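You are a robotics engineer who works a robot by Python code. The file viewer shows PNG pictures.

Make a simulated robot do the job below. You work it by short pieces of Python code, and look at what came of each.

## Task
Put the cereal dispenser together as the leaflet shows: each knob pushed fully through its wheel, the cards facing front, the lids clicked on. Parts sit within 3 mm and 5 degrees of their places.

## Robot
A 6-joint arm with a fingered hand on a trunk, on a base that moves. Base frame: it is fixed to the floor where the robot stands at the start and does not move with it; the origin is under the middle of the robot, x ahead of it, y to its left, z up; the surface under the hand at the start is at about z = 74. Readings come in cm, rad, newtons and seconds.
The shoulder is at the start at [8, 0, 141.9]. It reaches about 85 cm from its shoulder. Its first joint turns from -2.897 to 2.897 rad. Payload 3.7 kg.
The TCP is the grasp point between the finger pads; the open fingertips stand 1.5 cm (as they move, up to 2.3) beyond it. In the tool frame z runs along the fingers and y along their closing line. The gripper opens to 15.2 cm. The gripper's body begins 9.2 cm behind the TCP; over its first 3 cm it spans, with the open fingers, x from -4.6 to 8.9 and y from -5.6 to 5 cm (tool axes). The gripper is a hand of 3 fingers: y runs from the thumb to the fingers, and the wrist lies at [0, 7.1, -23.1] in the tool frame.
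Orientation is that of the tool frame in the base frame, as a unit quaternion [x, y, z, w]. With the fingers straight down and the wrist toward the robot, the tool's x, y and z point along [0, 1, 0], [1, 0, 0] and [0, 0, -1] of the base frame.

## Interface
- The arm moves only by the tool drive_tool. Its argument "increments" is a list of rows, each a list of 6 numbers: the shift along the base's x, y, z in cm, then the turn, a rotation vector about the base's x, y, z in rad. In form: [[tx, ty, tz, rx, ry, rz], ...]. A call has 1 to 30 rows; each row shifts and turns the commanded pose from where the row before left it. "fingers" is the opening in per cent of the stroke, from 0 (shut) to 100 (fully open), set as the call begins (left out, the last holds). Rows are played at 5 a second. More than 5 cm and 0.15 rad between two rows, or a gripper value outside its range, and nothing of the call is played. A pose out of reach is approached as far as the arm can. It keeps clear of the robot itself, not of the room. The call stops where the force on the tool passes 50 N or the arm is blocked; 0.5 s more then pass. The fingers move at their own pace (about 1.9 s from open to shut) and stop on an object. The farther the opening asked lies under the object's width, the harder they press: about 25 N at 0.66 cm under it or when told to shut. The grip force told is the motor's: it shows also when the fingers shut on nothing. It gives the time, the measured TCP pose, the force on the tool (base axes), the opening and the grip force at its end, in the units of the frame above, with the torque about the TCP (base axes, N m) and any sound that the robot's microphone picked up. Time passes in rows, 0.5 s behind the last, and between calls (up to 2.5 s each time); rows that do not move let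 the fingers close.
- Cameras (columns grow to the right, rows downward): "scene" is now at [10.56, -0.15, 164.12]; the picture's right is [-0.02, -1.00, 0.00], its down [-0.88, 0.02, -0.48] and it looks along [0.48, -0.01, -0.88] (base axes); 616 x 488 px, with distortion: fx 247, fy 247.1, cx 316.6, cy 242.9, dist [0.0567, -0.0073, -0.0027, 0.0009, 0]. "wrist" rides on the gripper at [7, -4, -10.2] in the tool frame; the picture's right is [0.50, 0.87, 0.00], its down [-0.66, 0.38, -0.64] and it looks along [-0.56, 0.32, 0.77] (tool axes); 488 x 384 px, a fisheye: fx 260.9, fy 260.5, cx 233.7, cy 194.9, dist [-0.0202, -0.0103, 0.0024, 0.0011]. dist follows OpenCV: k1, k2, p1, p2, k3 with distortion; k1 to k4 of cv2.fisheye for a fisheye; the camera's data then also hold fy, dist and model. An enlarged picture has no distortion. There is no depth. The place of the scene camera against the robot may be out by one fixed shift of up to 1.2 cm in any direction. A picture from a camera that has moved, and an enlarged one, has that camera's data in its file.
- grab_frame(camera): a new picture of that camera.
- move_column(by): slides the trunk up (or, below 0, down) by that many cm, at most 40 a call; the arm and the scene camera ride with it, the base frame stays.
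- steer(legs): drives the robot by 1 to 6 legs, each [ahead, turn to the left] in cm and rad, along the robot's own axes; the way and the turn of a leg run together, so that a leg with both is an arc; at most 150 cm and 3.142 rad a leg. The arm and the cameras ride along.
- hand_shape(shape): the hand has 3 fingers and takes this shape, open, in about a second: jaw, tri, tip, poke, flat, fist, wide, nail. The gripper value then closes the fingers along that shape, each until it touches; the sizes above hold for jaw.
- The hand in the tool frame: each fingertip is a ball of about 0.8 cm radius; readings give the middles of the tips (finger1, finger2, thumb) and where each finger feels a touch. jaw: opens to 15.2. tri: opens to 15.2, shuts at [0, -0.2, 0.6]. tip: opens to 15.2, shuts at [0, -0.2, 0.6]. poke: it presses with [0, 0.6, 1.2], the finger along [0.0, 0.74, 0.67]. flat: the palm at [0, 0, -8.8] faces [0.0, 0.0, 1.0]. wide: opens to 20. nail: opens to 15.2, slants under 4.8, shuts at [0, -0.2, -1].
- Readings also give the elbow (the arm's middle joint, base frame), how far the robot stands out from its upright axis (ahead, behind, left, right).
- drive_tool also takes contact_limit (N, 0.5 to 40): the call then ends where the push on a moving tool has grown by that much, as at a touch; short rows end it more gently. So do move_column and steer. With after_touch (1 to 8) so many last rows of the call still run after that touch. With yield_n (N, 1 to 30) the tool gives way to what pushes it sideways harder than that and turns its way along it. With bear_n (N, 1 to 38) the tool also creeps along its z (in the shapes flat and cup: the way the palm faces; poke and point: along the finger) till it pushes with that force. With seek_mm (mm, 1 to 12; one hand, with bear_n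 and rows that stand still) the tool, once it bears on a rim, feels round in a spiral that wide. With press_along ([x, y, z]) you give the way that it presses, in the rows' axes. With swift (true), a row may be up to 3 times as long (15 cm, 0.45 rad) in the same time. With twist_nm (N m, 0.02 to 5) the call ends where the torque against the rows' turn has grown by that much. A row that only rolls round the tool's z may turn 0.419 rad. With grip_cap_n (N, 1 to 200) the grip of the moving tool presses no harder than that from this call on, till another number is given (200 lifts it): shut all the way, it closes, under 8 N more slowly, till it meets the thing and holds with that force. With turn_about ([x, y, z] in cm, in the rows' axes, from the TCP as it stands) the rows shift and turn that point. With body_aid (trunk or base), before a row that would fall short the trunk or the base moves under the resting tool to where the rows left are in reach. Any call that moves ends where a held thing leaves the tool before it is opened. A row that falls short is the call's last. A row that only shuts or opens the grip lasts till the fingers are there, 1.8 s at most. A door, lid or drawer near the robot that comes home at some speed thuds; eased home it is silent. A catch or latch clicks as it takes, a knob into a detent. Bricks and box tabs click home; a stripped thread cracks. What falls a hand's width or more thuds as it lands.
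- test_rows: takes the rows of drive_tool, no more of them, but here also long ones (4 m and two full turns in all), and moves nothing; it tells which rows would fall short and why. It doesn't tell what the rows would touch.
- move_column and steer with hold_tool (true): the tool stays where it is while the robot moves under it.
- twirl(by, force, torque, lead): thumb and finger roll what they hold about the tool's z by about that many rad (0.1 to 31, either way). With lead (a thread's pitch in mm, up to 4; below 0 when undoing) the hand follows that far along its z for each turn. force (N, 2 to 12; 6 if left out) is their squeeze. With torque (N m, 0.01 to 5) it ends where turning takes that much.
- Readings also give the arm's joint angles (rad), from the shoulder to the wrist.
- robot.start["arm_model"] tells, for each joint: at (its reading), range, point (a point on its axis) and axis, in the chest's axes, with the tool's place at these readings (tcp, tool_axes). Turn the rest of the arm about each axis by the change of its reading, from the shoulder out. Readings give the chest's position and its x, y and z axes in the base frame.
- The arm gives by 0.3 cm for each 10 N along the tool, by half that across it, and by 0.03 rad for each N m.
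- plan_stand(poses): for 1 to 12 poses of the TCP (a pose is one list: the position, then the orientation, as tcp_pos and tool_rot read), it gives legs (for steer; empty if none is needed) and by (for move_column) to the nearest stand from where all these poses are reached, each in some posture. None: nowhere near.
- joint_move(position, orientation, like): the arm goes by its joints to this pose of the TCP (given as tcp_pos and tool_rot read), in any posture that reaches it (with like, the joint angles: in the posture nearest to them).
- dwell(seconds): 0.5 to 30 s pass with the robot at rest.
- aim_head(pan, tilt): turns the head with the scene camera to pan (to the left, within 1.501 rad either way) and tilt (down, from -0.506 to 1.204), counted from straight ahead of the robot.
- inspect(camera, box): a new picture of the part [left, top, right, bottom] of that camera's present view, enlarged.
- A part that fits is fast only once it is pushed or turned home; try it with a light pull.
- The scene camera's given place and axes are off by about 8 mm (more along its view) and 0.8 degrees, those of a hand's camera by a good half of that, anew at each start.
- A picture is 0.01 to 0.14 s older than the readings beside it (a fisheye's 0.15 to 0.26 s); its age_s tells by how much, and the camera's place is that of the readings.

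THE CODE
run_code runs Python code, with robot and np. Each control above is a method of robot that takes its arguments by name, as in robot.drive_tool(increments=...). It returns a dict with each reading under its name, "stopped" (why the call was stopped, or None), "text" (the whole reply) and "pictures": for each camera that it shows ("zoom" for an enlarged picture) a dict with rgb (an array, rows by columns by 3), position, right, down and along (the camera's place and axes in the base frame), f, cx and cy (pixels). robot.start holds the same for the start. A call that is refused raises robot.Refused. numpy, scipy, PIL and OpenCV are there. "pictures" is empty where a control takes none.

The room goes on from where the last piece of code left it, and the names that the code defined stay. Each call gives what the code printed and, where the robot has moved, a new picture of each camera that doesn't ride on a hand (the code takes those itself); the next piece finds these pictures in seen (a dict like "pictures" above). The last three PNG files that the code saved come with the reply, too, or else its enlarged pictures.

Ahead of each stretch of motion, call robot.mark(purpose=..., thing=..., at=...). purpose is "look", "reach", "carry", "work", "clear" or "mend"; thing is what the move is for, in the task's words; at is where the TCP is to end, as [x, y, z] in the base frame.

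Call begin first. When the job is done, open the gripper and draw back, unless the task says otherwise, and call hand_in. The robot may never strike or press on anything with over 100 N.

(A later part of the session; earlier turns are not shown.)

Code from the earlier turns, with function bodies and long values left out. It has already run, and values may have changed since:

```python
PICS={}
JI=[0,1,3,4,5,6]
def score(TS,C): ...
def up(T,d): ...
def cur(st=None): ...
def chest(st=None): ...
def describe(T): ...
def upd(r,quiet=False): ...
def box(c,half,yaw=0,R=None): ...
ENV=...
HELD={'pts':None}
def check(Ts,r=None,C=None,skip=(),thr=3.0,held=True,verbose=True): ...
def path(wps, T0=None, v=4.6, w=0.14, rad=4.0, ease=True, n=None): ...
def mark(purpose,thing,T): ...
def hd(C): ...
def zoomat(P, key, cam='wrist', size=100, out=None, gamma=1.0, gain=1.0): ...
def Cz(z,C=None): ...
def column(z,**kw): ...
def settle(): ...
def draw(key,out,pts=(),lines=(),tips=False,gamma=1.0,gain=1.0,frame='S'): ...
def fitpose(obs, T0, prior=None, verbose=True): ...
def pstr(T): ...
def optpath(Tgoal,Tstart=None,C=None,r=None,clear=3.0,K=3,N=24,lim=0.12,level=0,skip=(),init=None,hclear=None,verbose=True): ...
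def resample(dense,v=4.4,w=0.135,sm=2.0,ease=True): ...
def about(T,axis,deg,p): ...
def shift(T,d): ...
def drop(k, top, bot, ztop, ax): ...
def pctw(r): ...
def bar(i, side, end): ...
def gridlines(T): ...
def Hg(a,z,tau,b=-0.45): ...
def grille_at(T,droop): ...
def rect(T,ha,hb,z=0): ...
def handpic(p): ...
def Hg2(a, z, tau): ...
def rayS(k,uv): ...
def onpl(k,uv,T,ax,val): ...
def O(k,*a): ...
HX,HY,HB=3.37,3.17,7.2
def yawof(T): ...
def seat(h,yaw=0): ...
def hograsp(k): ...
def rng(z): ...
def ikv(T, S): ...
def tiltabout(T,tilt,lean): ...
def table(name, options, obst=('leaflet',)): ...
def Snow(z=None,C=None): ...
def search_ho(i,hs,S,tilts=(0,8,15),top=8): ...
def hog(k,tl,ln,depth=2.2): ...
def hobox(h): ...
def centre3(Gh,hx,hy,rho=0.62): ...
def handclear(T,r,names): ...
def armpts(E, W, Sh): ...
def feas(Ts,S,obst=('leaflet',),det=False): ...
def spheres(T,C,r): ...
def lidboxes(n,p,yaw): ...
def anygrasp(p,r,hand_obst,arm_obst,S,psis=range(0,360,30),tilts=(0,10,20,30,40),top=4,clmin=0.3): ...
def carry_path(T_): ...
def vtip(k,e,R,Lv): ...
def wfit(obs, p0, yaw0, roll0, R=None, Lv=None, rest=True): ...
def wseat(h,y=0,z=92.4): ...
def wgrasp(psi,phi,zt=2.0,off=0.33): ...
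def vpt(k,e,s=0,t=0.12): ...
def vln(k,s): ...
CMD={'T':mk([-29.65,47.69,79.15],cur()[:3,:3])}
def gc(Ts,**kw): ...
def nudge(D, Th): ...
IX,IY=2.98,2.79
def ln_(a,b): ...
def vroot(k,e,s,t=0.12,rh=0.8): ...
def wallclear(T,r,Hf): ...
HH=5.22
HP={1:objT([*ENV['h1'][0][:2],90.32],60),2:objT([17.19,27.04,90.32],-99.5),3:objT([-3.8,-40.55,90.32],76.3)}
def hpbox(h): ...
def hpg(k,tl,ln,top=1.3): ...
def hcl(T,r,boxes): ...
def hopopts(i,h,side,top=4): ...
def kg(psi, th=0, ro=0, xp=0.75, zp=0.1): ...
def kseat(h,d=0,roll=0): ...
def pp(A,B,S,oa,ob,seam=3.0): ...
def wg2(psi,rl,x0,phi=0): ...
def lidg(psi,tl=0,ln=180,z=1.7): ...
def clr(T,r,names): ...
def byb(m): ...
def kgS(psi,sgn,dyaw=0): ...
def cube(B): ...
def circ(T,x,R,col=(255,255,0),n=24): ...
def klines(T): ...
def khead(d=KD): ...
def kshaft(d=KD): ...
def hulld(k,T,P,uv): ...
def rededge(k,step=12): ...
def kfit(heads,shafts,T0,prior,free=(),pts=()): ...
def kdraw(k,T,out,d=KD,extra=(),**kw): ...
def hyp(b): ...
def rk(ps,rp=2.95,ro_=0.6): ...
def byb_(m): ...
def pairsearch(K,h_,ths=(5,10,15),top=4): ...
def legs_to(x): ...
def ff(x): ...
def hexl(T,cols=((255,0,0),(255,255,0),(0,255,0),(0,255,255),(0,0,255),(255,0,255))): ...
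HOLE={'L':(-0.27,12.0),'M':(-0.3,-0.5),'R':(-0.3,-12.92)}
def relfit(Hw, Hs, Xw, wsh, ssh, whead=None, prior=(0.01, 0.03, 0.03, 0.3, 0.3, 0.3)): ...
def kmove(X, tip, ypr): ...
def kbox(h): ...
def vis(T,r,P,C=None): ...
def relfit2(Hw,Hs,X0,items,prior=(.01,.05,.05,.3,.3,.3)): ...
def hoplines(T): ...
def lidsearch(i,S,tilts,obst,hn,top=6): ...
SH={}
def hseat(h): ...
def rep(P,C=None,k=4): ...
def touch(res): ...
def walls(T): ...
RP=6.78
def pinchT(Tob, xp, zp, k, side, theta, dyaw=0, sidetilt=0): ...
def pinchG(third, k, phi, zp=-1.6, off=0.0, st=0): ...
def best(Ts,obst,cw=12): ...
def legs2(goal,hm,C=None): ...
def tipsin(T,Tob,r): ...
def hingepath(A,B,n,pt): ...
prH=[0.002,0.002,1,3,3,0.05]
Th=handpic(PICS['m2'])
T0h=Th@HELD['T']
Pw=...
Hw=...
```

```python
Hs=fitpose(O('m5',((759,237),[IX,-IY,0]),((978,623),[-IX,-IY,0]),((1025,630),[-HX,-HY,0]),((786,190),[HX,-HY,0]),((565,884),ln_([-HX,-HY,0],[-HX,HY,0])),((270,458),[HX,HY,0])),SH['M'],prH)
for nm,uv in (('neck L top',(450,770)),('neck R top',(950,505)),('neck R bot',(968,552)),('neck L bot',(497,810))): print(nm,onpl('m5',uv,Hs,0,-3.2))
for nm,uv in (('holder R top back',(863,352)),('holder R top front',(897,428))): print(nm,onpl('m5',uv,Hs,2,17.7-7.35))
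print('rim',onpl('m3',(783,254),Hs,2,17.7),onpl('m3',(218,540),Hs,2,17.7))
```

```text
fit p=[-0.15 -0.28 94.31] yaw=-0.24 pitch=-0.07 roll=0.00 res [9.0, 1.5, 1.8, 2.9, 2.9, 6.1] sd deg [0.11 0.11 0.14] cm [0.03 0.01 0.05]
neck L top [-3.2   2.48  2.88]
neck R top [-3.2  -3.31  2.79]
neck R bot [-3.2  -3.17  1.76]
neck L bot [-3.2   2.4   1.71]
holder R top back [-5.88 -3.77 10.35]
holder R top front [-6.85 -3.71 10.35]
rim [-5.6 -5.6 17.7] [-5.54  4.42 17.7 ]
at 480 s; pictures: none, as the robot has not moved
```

```python
T0=CMD['T']; Ta=about(shift(T0,[0.35,0.41,0]),[0,0,1],-0.25,[-0.26,-0.43,100])
P=[up(Ta,-0.4),up(Ta,-0.9),up(Ta,-1.3),up(Ta,-1.7),up(Ta,-2.1),up(Ta,-2.5),up(Ta,-2.9),up(Ta,-3.3),up(Ta,-3.7)]
check(P,r=6.8); mark('carry','hopper',up(Ta,-2.7))
res=gc(P,contact_limit=5); print('down',T0[2,3]-cur()[2,3],touch(res))
res=upd(robot.dwell(seconds=0.5)); print(res['text'].split('mean force:')[1].split('\n')[0],'down',T0[2,3]-cur()[2,3])
zoomat([*HOLE['M'],95],'m6',size=80,out='a.png',gamma=2.5)
zoomat([*HOLE['M'],95],'m7',cam='scene',size=40,out='b.png',gamma=1.8)
```

```text
n=9 min margin 0.30 at 0 q=[-0.845  0.601  0.     1.506 -0.735 -1.702 -2.006] maxjump 0.01 end q=[-0.845  0.566  0.     1.439 -0.728 -1.626 -1.937] clear: {'HM*': (-2.44, 'held', 8), 'KM*': (1.31, 'held', 8)}
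t=482.6 p=[ -0.33  -0.25 107.44] psi=119.4 tilt=9.3 lean=176 F=[-1.   0.1 -0.9] M=[ 0.02  0.06 -0.01] w=11.09 g=15.7 stop=stopped in row 9: the force on the tool changed by as much as was asked; the commanded pose now lies on the row's line, as far along as the tool got
   q [-0.848, 0.576, 0.0, 1.468, -0.735, -1.66, -1.965] base [-58.8  -2.5 147.5] -32.3 tips [[5.04, 2.89, 0.64], [-5.8, 3.33, 0.68], [-0.03, -6.78, 0.64]] ['touch: [[4.6, 2.62, 0.63], [-5.48, 2.87, 0.59], [-0.38, -6.38, 0.0]]', "joints allow a turn about the tool's z of: [0.698, -1.047]", 'stops so far: 3', "stopped in row 9: the force on the tool changed by as much as was asked; the commanded pose now lies on the row's line, as far along as the tool got"]
   meas-cmd [-0.12 -0.03  1.13] [-0.25  0.26 -0.02]
down 2.567103574733764  [[4.6, 2.62, 0.63], [-5.48, 2.87, 0.59], [-0.38, -6.38, 0.0]]
t=483.1 p=[ -0.34  -0.25 107.44] psi=119.4 tilt=9.3 lean=176 F=[-0.8  0.4 -0.8] M=[ 0.05  0.06 -0.02] w=11.09 g=16.0 stop=None
   q [-0.848, 0.574, 0.0, 1.468, -0.735, -1.658, -1.963] base [-58.9  -2.5 147.5] -32.3 tips [[5.04, 2.89, 0.64], [-5.8, 3.33, 0.68], [-0.03, -6.78, 0.64]] ['mean force: [-1.16, -0.03, -1.01]', 'touch: [[4.65, 2.64, 0.74], [-5.52, 2.87, 0.59], [-0.29, -6.37, 0.04]]', 'stops so far: 3']
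 [-1.16, -0.03, -1.01] down 2.567103574733764
at 483 s; pictures: scene, a.png, b.png
```

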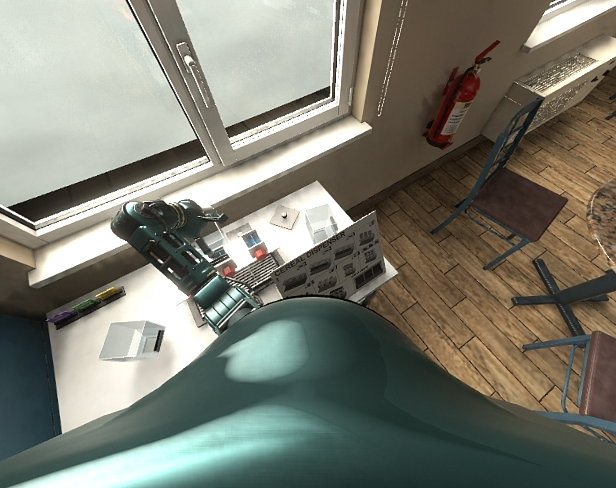

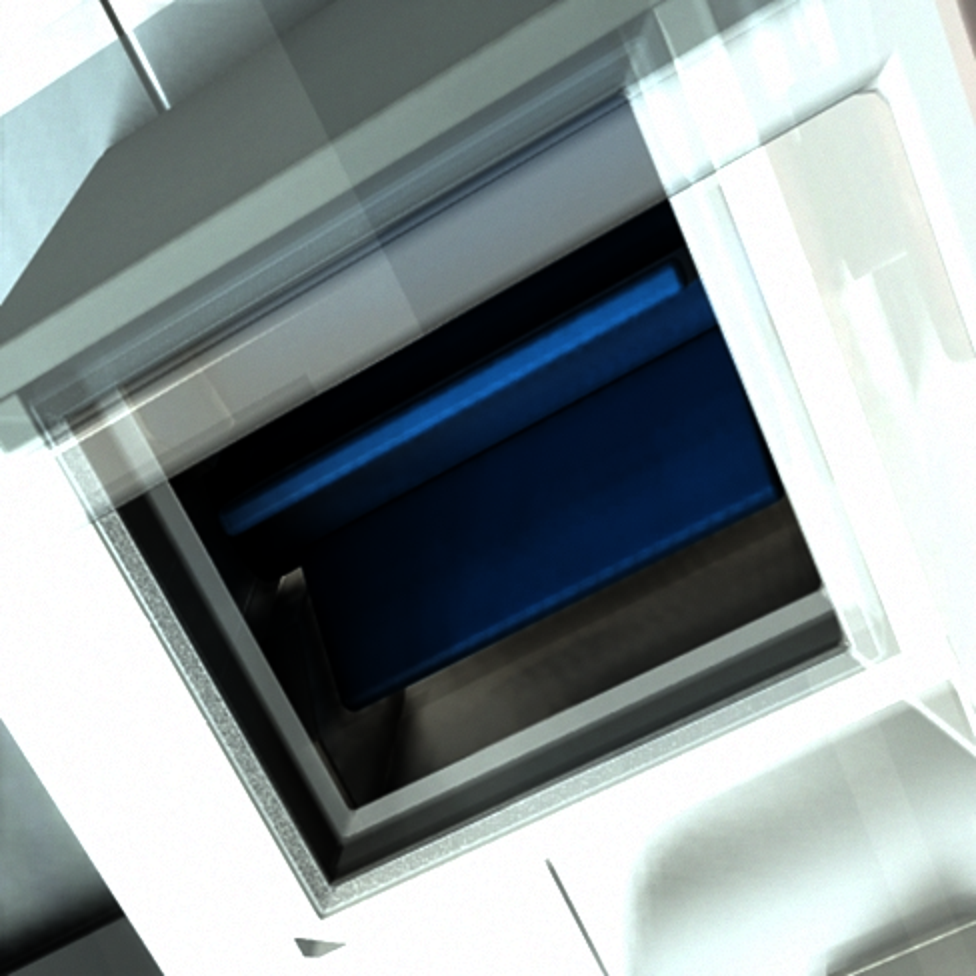

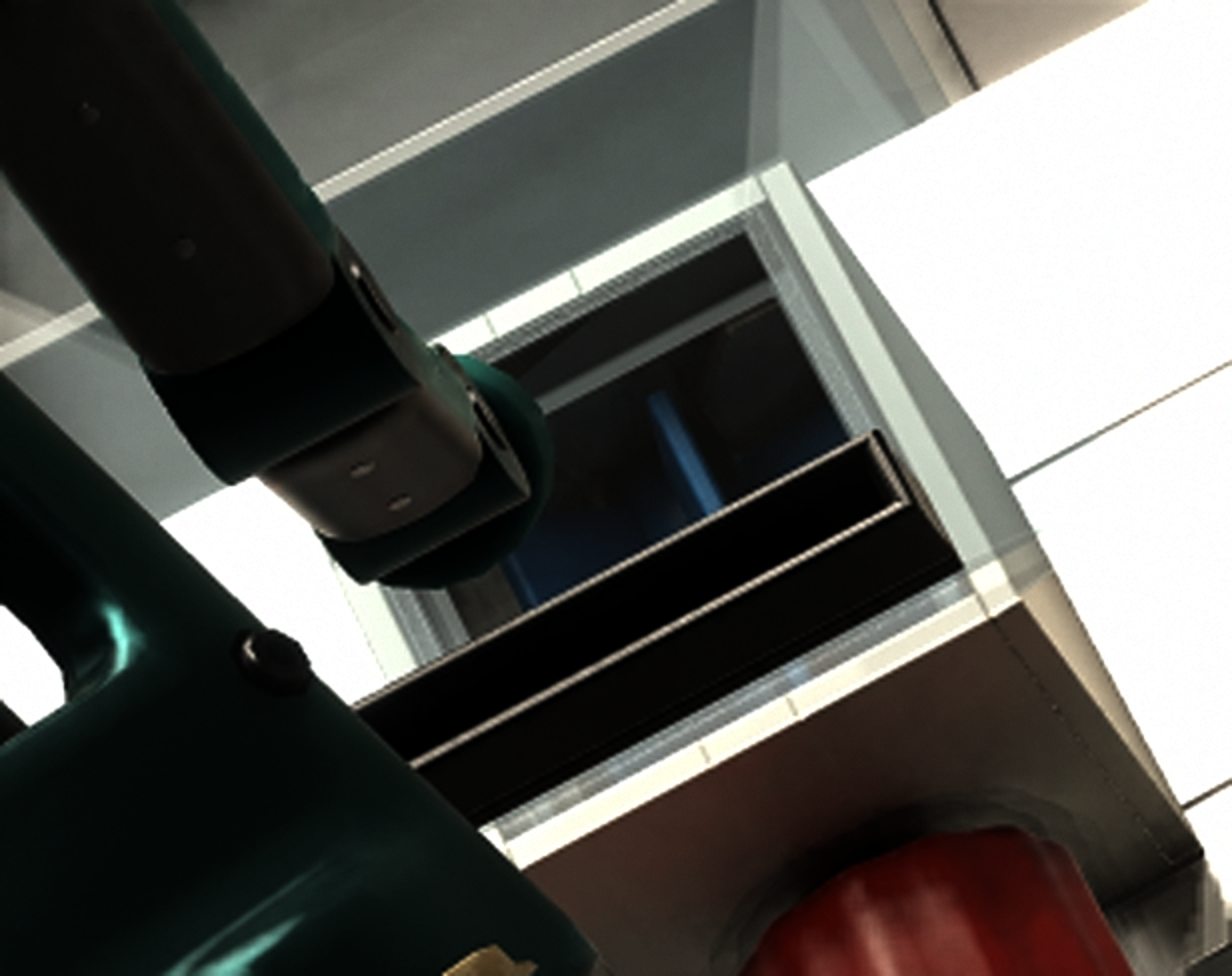

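```python
z1=cur()[2,3]; mark('work','hopper',cur())
res=upd(robot.drive_tool(increments=[[0.]*6]*4,bear_n=7,press_along=[0,0,-1])); print(res['text'].split('mean force:')[1].split('\n')[0] if 'mean force' in res['text'] else '', 'sank',z1-cur()[2,3],touch(res))
CMD['T']=cur()
zoomat([*HOLE['M'],95],'m8',cam='scene',size=40,out='b.png',gamma=1.8)
zoomat([*HOLE['M'],100],'m9',cam='scene',size=75); draw('m9','a.png',lines=hoplines(up(Hs,15.04)),gamma=1.3)
```

```text
t=484.4 p=[ -0.34  -0.15 107.56] psi=119.4 tilt=9.7 lean=177 F=[-1.9 -0.6  4.7] M=[0.05 0.07 0.03] w=11.06 g=16.4 stop=None
   q [-0.848, 0.574, 0.0, 1.464, -0.735, -1.653, -1.958] base [-58.9  -2.5 147.7] -32.3 tips [[5.04, 2.89, 0.64], [-5.8, 3.33, 0.68], [-0.03, -6.78, 0.64]] ['mean force: [-1.87, -0.17, 3.23]', 'touch: [[4.65, 2.62, 0.66], [-5.47, 2.94, 0.62], [-0.3, -6.34, -0.04]]', "joints allow a turn about the tool's z of: [0.698, -1.047]", 'stops so far: 3']
 [-1.87, -0.17, 3.23] sank -0.12000000000000455  [[4.65, 2.62, 0.66], [-5.47, 2.94, 0.62], [-0.3, -6.34, -0.04]]
at 484 s; pictures: scene, b.png, a.png
```

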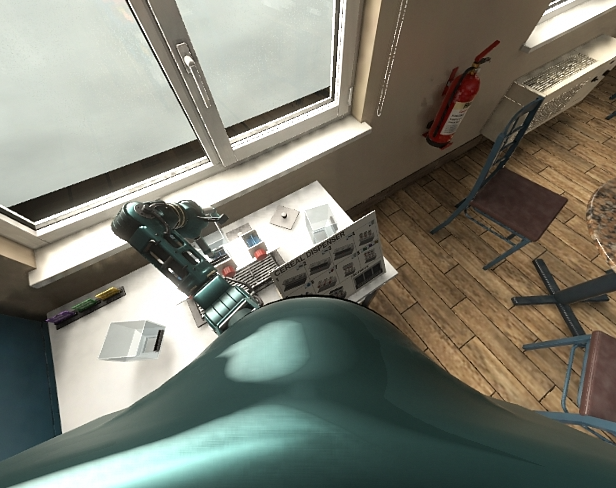

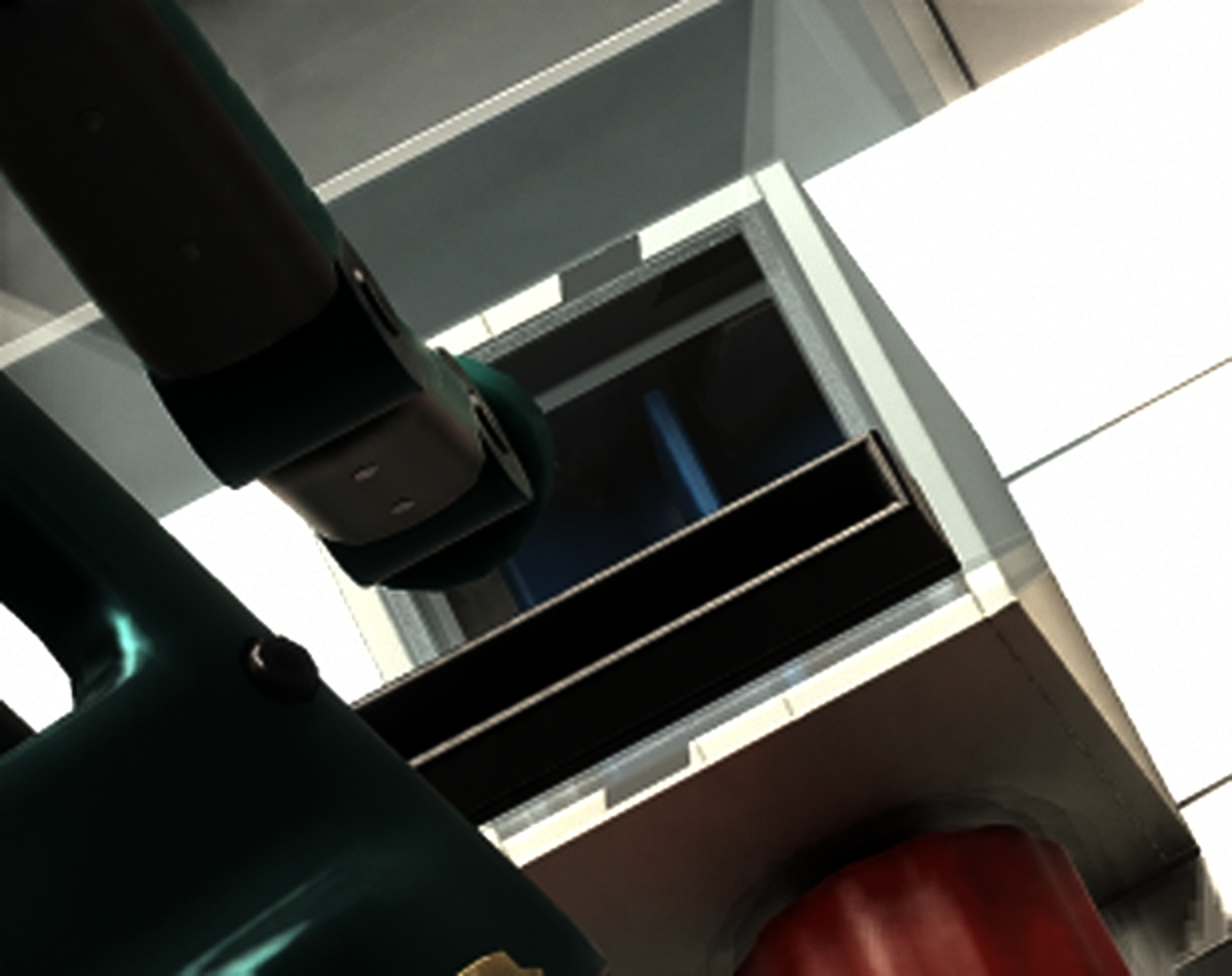

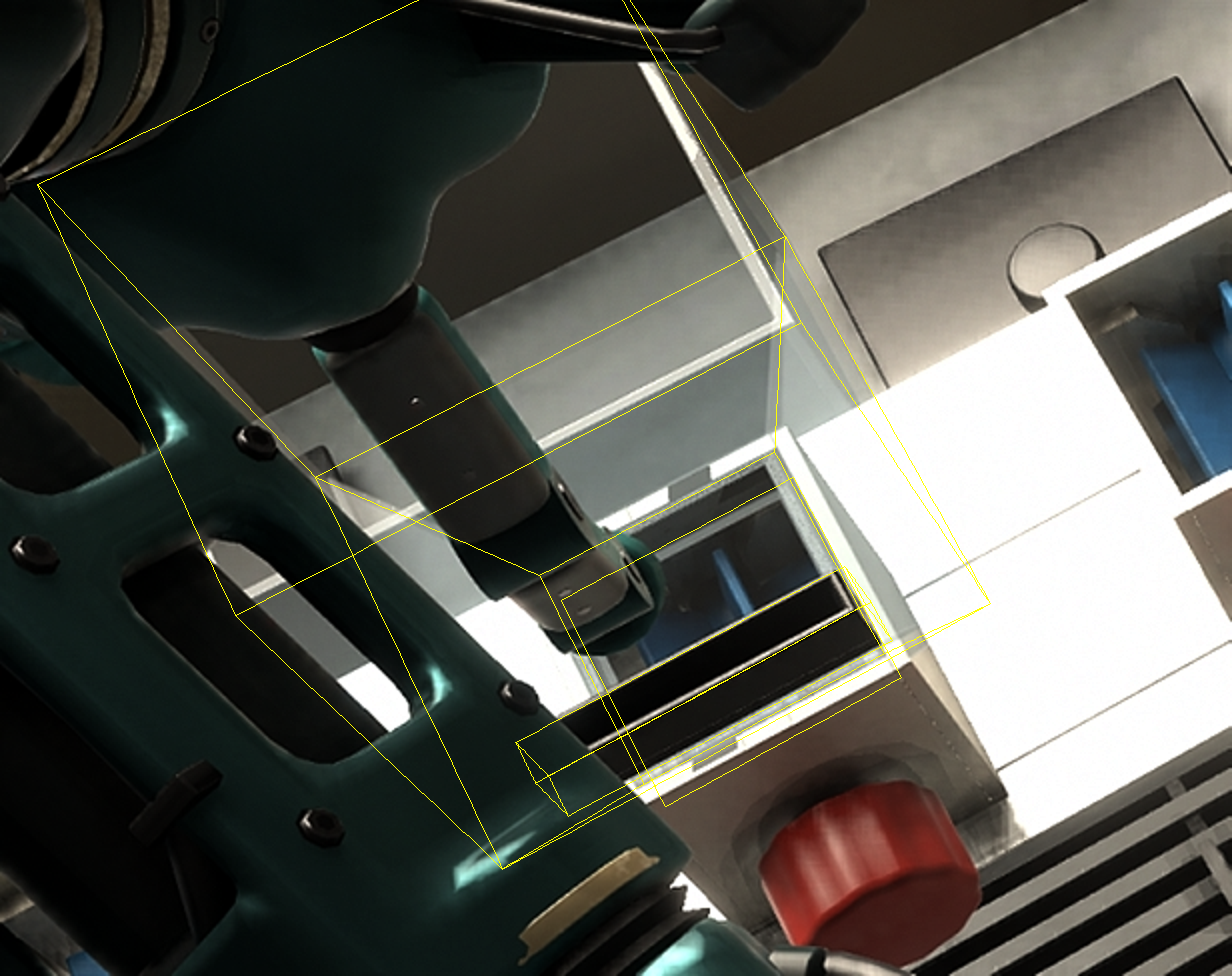

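```python
HELD['pts']=None; SH['M']=Hw; HOP_T={'M':up(Hw,15.1)}; ENV['TM']=box((HOP_T['M']@[0,0,-5.8,1])[:3],[5.25,5.25,5.8],-0.5); ENV['CM']=box((HOP_T['M']@[-5.7,0,-8.1,1])[:3],[0.55,3.4,0.85],-0.5)
C=chest(); zz=np.r_[np.arange(124,147,2.),147.6]
for hh in (hd(C),-45,-60):
    S=np.array([[C[0,3],C[1,3],hh,z] for z in zz])
    for phi in (34,38,42):
        for st in (0,-5,5):
            G=pinchG(270,-60,phi,-1.9,0,st); Tp=HP[3]@G; hc=handclear(Tp,7.8,['leaflet','prop2'])
            m,c,q=feas([Tp,up(Tp,3)],S,obst=['leaflet','TM'],det=True); mm=np.minimum(m,c/12); j=mm.argmax()
            Tq=hseat('R')@G; m2,c2,q2=feas([Tq,up(Tq,2.5)],S,obst=['leaflet','TM'],det=True); j2=m2.argmax()
            print(round(hh),phi,st,f'hc {hc:.1f} pick m {m[j]:.2f} c {c[j]:.1f} z {zz[j]} q {q[j,JI].round(2)} | place {m2[j2]:.2f} z {zz[j2]} hc {handclear(Tq,8,["TM"]):.1f}')
```

```text
-32 34 0 hc 4.3 pick m 0.16 c 6.6 z 134.0 q [ 0.2   0.88  0.83  0.62 -1.82  0.46] | place 0.43 z 147.6 hc 3.8
-32 34 -5 hc 4.6 pick m 0.19 c 7.1 z 136.0 q [ 0.17  0.82  0.88  0.54 -1.77  0.46] | place 0.38 z 147.6 hc 3.7
-32 34 5 hc 3.9 pick m 0.11 c 6.1 z 132.0 q [ 0.23  0.93  0.76  0.7  -1.86  0.47] | place 0.48 z 147.6 hc 3.7
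-32 38 0 hc 3.1 pick m 0.19 c 5.6 z 134.0 q [ 0.21  0.81  0.95  0.65 -1.82  0.45] | place 0.45 z 147.6 hc 3.5
-32 38 -5 hc 3.4 pick m 0.25 c 6.1 z 136.0 q [ 0.18  0.76  0.98  0.57 -1.76  0.43] | place 0.40 z 147.6 hc 3.4
-32 38 5 hc 2.7 pick m 0.14 c 5.6 z 134.0 q [ 0.25  0.86  0.82  0.72 -1.81  0.41] | place 0.50 z 147.6 hc 3.4
-32 42 0 hc 1.9 pick m 0.26 c 5.3 z 136.0 q [ 0.23  0.74  0.97  0.68 -1.75  0.38] | place 0.46 z 147.6 hc 3.1
-32 42 -5 hc 2.2 pick m 0.29 c 5.8 z 138.0 q [ 0.2   0.7   1.    0.6  -1.68  0.36] | place 0.42 z 147.6 hc 3.0
-32 42 5 hc 1.5 pick m 0.21 c 4.7 z 134.0 q [ 0.26  0.79  0.93  0.76 -1.8   0.4 ] | place 0.52 z 147.6 hc 3.0
-45 34 0 hc 4.3 pick m 0.17 c 6.5 z 134.0 q [-0.05  0.87  0.84  0.62 -1.81  0.5 ] | place 0.45 z 147.6 hc 3.8
-45 34 -5 hc 4.6 pick m 0.20 c 7.1 z 136.0 q [-0.09  0.82  0.88  0.54 -1.75  0.49] | place 0.41 z 147.6 hc 3.7
-45 34 5 hc 3.9 pick m 0.13 c 6.0 z 132.0 q [-0.02  0.92  0.79  0.7  -1.85  0.5 ] | place 0.51 z 147.6 hc 3.7
-45 38 0 hc 3.1 pick m 0.20 c 5.6 z 134.0 q [-0.04  0.8   0.96  0.65 -1.8   0.48] | place 0.47 z 147.6 hc 3.5
-45 38 -5 hc 3.4 pick m 0.26 c 6.1 z 136.0 q [-0.07  0.76  0.99  0.57 -1.75  0.46] | place 0.43 z 147.6 hc 3.4
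-45 38 5 hc 2.7 pick m 0.16 c 5.5 z 134.0 q [-0.01  0.85  0.85  0.73 -1.79  0.45] | place 0.52 z 147.6 hc 3.4
-45 42 0 hc 1.9 pick m 0.28 c 5.3 z 136.0 q [-0.03  0.74  0.99  0.68 -1.73  0.41] | place 0.49 z 147.6 hc 3.1
-45 42 -5 hc 2.2 pick m 0.31 c 5.8 z 138.0 q [-0.06  0.7   1.01  0.59 -1.67  0.39] | place 0.44 z 147.6 hc 3.0
-45 42 5 hc 1.5 pick m 0.22 c 4.6 z 134.0 q [ 0.01  0.78  0.95  0.76 -1.78  0.43] | place 0.51 z 147.6 hc 3.0
-60 34 0 hc 4.3 pick m 0.18 c 6.0 z 132.0 q [-0.35  0.89  0.87  0.63 -1.83  0.56] | place 0.50 z 147.6 hc 3.8
-60 34 -5 hc 4.6 pick m 0.23 c 6.6 z 134.0 q [-0.39  0.85  0.91  0.55 -1.78  0.55] | place 0.46 z 147.6 hc 3.7
-60 34 5 hc 3.9 pick m 0.14 c 5.5 z 130.0 q [-0.32  0.94  0.81  0.72 -1.86  0.56] | place 0.50 z 146.0 hc 3.7
-60 38 0 hc 3.1 pick m 0.24 c 5.8 z 134.0 q [-0.34  0.82  0.93  0.65 -1.77  0.5 ] | place 0.51 z 147.6 hc 3.5
-60 38 -5 hc 3.4 pick m 0.26 c 6.3 z 136.0 q [-0.37  0.78  0.95  0.57 -1.71  0.49] | place 0.47 z 147.6 hc 3.4
-60 38 5 hc 2.7 pick m 0.20 c 5.2 z 132.0 q [-0.31  0.86  0.88  0.74 -1.81  0.51] | place 0.51 z 146.0 hc 3.4
-60 42 0 hc 1.9 pick m 0.26 c 5.4 z 136.0 q [-0.33  0.75  0.96  0.67 -1.69  0.43] | place 0.50 z 147.6 hc 3.1
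-60 42 -5 hc 2.2 pick m 0.31 c 5.5 z 136.0 q [-0.36  0.72  1.04  0.6  -1.69  0.46] | place 0.49 z 147.6 hc 3.0
-60 42 5 hc 1.5 pick m 0.23 c 4.7 z 134.0 q [-0.3   0.79  0.92  0.76 -1.75  0.45] | place 0.50 z 146.0 hc 3.0
at 484 s; pictures: none, as the robot has not moved
```

```python
zoomat((HP[3]@[0,0,-4,1])[:3],'h3a',cam='scene',size=70); draw('h3a','a.png',lines=hoplines(HP[3]))
G3=pinchG(270,-60,40,-1.9,0,0); print(tipsin(G3,np.eye(4),RP)); Tg=HP[3]@G3; ZT=135.; dz=chest()[2,3]-ZT
T0=CMD['T']; rise=[up(T0,0.05),up(T0,0.15),up(T0,0.8),up(T0,2.8),shift(T0,[0.5,-0.3,5.6])]
check(rise,r=7.8,skip=('TM',))
Tab=up(Tg,5+dz)
D=optpath(Tab,Tstart=rise[-1],r=7.8,clear=3.5,K=4,lim=0.14,elb=0.7); P=resample(D); check(P,r=7.8,thr=6)
for T in P[::3]+[P[-1]]: print(describe(T),round(score(T,chest())[0],2))
```

```text
[array([ 0.  , -7.79,  4.64]), array([-5.87,  0.  , -1.9 ]), array([ 5.87,  0.  , -1.9 ])]
n=5 min margin 0.24 at 4 q=[-0.839  0.653  0.     1.544 -0.743 -1.763 -2.071] maxjump 0.05 end q=[-0.839  0.653  0.     1.544 -0.743 -1.763 -2.071] clear: {}
n=27 min margin 0.14 at 18 q=[-0.005  0.728  0.     1.161  0.281 -1.867 -0.253] maxjump 0.11 end q=[ 0.222  0.78   0.     1.027  0.675 -1.838  0.461] clear: {'TM': (2.01, 'fing0', 0)}
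p=[  0.88  -1.65 113.99] psi=115.5 tilt=10.7 lean=-172 0.22
p=[  3.83  -7.52 115.89] psi=96.2 tilt=19.9 lean=-150 0.15
p=[  5.69 -12.92 115.08] psi=75.9 tilt=30.2 lean=-150 0.14
p=[  6.43 -17.87 113.31] psi=54.1 tilt=38.6 lean=-155 0.14
p=[  6.19 -22.52 111.49] psi=30.8 tilt=44.3 lean=-162 0.14
p=[  5.23 -26.94 109.93] psi=6.6 tilt=47.1 lean=-170 0.14
p=[  3.76 -31.28 108.96] psi=-18.0 tilt=47.5 lean=-178 0.14
p=[  1.81 -35.59 108.62] psi=-42.3 tilt=45.7 lean=174 0.14
p=[ -0.69 -39.75 108.67] psi=-66.0 tilt=41.7 lean=168 0.16
p=[ -1.65 -41.07 108.74] psi=-73.7 tilt=40.0 lean=166 0.17
at 484 s; pictures: a.png
```

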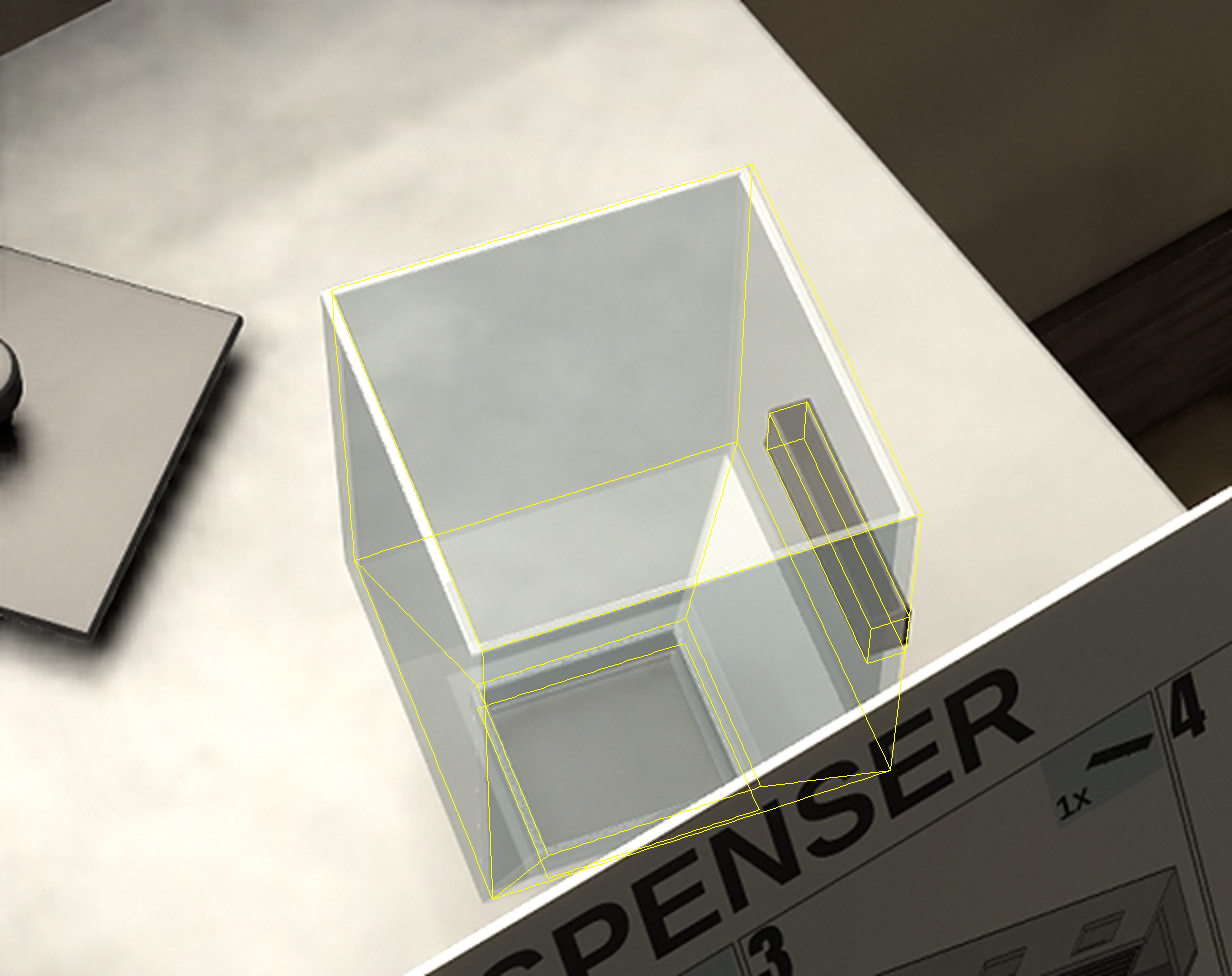

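```python
mark('clear','hopper',rise[-1])
res=gc(rise,r=7.9,contact_limit=6)
if not res['stopped']:
    mark('reach','right hopper',Tg)
    res=gc(P)
    if not res['stopped']:
        z0=chest()[2,3]; check([up(cur(),ZT-z0)],C=Cz(ZT),r=7.9,thr=5)
        zoomat([*HOLE['M'],101],'Mdone',cam='scene',size=75); draw('Mdone','b.png',lines=hoplines(up(Hs,15.1)))
        res=column(ZT); CMD['T']=up(CMD['T'],ZT-z0); settle()
        zoomat((HP[3]@[0,0,-4,1])[:3],'h3b',size=260); draw('h3b','a.png',lines=hoplines(HP[3]),tips=True)
```

```text
t=488.4 p=[  0.29  -0.5  112.77] psi=119.3 tilt=9.4 lean=176 F=[0.5 0.4 0.3] M=[ 0.    0.03 -0.02] w=14.34 g=0.0 stop=None
   q [-0.841, 0.648, 0.0, 1.541, -0.747, -1.761, -2.066] base [-58.7  -2.5 147.6] -32.3 tips [[6.92, 4.01, 0.62], [-6.95, 4.0, 0.59], [0.0, -7.95, 0.55]] ["joints allow a turn about the tool's z of: [0.349, -1.047]", 'stops so far: 3']
   meas-cmd [ 0.13 -0.05 -0.39] [-0.13  0.31 -0.13]
t=494.0 p=[ -1.44 -41.19 108.17] psi=-73.8 tilt=40.1 lean=167 F=[-0.1  0.1 -0.1] M=[-0.01  0.02  0.01] w=14.34 g=0.1 stop=None
   q [0.225, 0.78, 0.0, 1.009, 0.681, -1.827, 0.447] base [-58.7  -2.6 147.6] -32.3 tips [[6.92, 4.01, 0.62], [-6.95, 4.0, 0.59], [0.0, -7.95, 0.55]] ["joints allow a turn about the tool's z of: [2.443, -3.665]", 'stops so far: 3']
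   meas-cmd [ 0.21 -0.12 -0.57] [ 0.49 -0.2   0.11]
n=1 min margin 0.18 at 0 q=[ 0.226  0.784  0.     1.002  0.681 -1.825  0.445] maxjump 0.00 end q=[ 0.226  0.784  0.     1.002  0.681 -1.825  0.445] clear: {'leaflet': (4.99, 'body', 0), 'h3': (1.96, 'fing2', 0)}
t=496.0 p=[ -1.6  -41.13  95.73] psi=-73.5 tilt=40.2 lean=167 F=[-0.3  0.4  0.1] M=[-0.02  0.01 -0.02] w=14.34 g=0.0 stop=None
   q [0.225, 0.782, 0.0, 1.018, 0.681, -1.833, 0.449] base [-58.8  -2.5 135. ] -32.3 tips [[6.92, 4.01, 0.62], [-6.95, 4.0, 0.59], [0.0, -7.95, 0.55]] ['stops so far: 3']
at 496 s; pictures: scene, b.png, a.png
```

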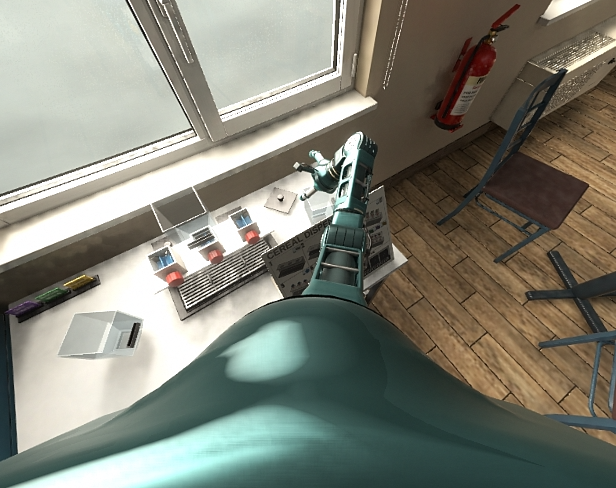

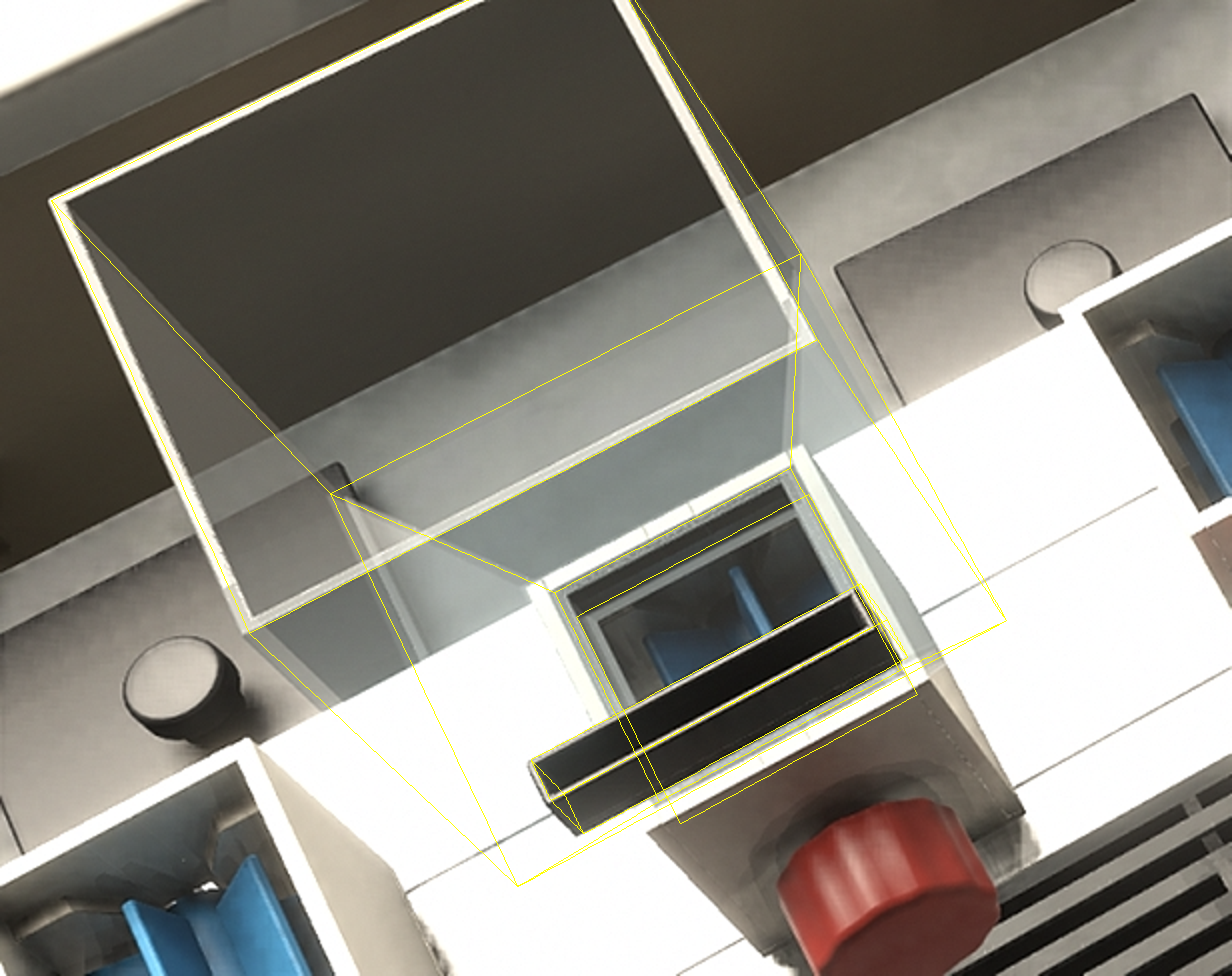

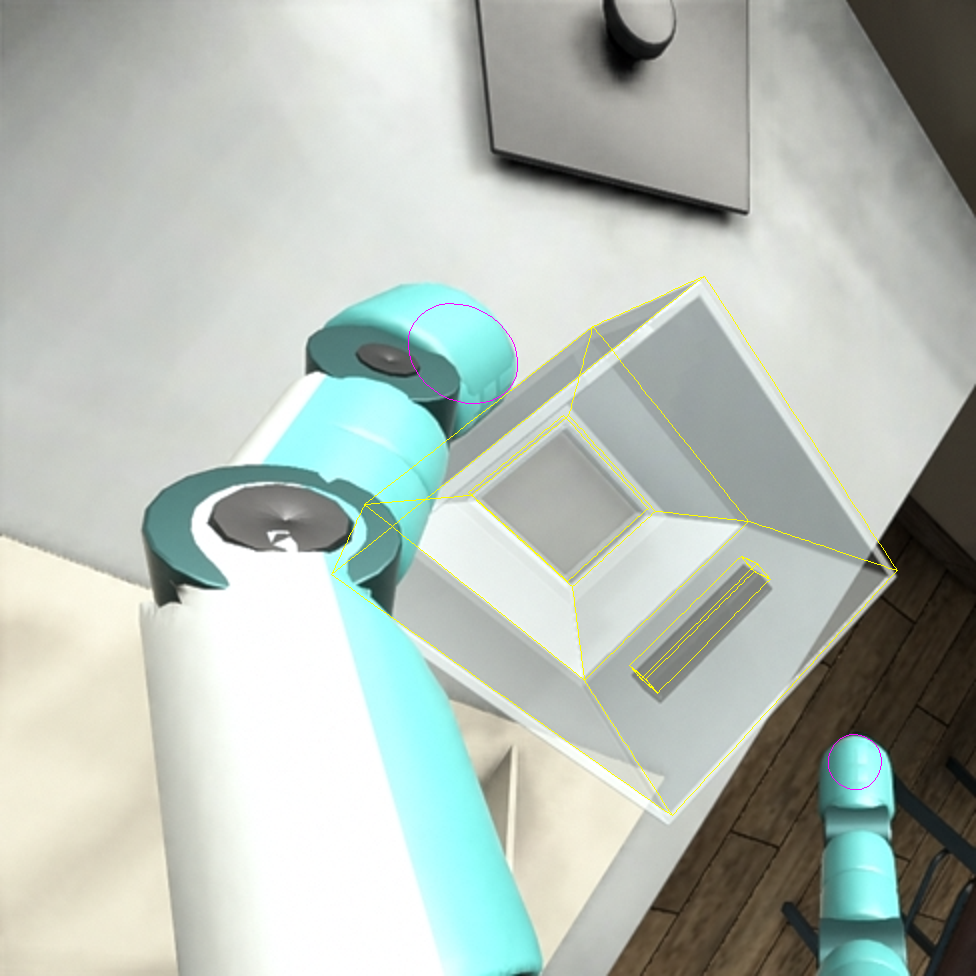

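```python
T3=fitpose(O('h3b',((703,279),[HH,-HH,0]),((897,575),[-HH,-HH,0]),((667,823),[-HH,HH,0]),((593,329),[HH,-HH,-11.5]),((440,484),ln_([HH,-HH,0],[HH,HH,0])),((423,649),ln_([-HH,HH,0],[HH,HH,0]))),HP[3],[0.002,0.002,1,3,3,0.15]); HP[3]=T3
Dn=T3@G3; Th=handpic(PICS['h3b']); Tc=nudge(Dn,Th); P=path([Tc],T0=CMD['T'],v=1.6)
m,_,_=check([shift(T,Dn[:3,3]-Tc[:3,3]) for T in P],r=7.6,skip=('h3',),thr=4)
if m>0.12:
    mark('reach','right hopper',Dn)
    res=gc(P,r=7.6,hold=1,contact_limit=4)
    zoomat((T3@[0,0,-4,1])[:3],'h3c',size=300); draw('h3c','a.png',lines=hoplines(T3),tips=True)
    Th=handpic(PICS['h3c']); print([(np.linalg.inv(T3)@Th@[*t,1])[:3].round(2) for t in res['fingertips']])
```

```text
fit p=[ -3.94 -40.49  90.44] yaw=75.79 pitch=0.03 roll=-0.01 res [0.7, 1.4, 0.7, 1.1, 0.9, 0.1] sd deg [0.11 0.11 0.22] cm [0.02 0.03 0.06]
n=5 min margin 0.19 at 0 q=[ 0.225  0.771  0.     1.01   0.671 -1.817  0.442] maxjump 0.04 end q=[ 0.222  0.758  0.     0.89   0.651 -1.703  0.369] clear: {'leaflet': (2.48, 'body', 4)}
t=498.9 p=[ -1.58 -40.95  91.05] psi=-74.4 tilt=40.0 lean=165 F=[ 0.7 -0.1  0.2] M=[-0.02 -0.02  0.01] w=13.44 g=0.1 stop=None
   q [0.22, 0.759, 0.0, 0.885, 0.653, -1.696, 0.368] base [-58.8  -2.5 135. ] -32.3 tips [[6.55, 3.78, 0.59], [-6.6, 3.77, 0.62], [0.04, -7.6, 0.65]] ["joints allow a turn about the tool's z of: [2.269, -3.491]", 'stops so far: 3']
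   meas-cmd [ 0.16 -0.01 -0.44] [ 0.   -0.06 -0.07]
[array([ 0.02, -8.49,  5.13]), array([-6.54,  0.24, -2.19]), array([ 6.63,  0.12, -2.21])]
at 499 s; pictures: scene, a.png
```

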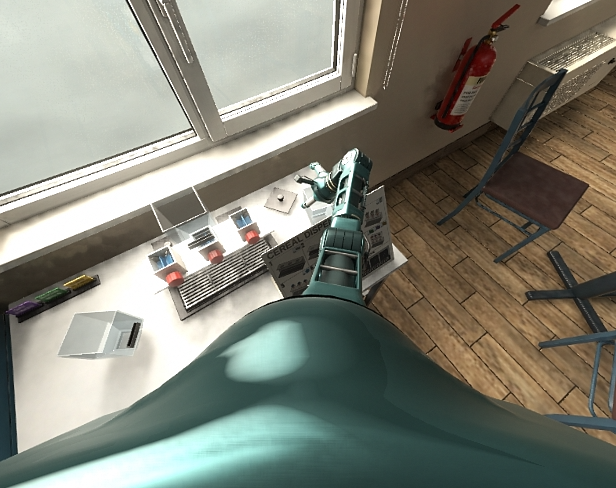

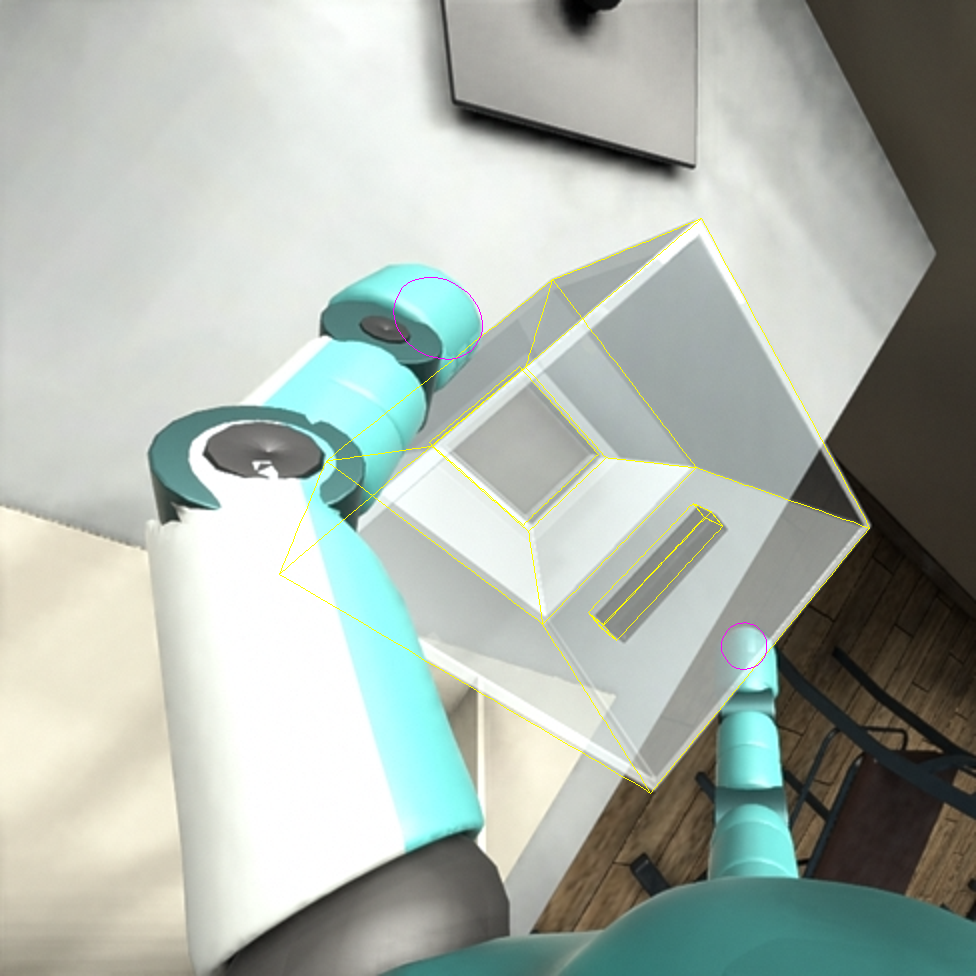

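```python
res=gc([CMD['T']]*24,fingers=0,grip_cap_n=16); print(touch(res))
if res['grasp_force']<12: res=upd(robot.dwell(seconds=0.8)); print(touch(res))
zoomat((T3@[0,0,-4,1])[:3],'h3d',size=300); draw('h3d','a.png',lines=hoplines(T3),tips=True)
Th=handpic(PICS['h3d']); print([(np.linalg.inv(T3)@Th@[*t,1])[:3].round(2) for t in res['fingertips']])
```

```text
t=504.7 p=[ -1.71 -41.05  91.01] psi=-74.4 tilt=40.0 lean=165 F=[-0.8 -0.5  1.2] M=[-0.08 -0.    0.03] w=8.06 g=15.9 stop=None
   q [0.218, 0.759, 0.0, 0.883, 0.651, -1.695, 0.367] base [-58.7  -2.5 135. ] -32.3 tips [[-1.11, -0.63, -0.64], [-6.12, 3.46, 0.65], [-0.03, -6.37, 0.65]] ['mean force: [-0.18, -0.39, 0.01]', 'touch: [-, [-5.97, 3.18, 0.59], [-0.29, -5.9, 0.54]]', "joints allow a turn about the tool's z of: [2.269, -3.491]", 'stops so far: 3']
   meas-cmd [ 0.03 -0.11 -0.48] [-0.1  -0.09 -0.1 ]
 [-, [-5.97, 3.18, 0.59], [-0.29, -5.9, 0.54]]
[array([ 0.08, -0.91,  0.33]), array([-5.98,  0.05, -2.1 ]), array([ 5.58, -0.28, -1.94])]
at 505 s; pictures: scene, a.png
```

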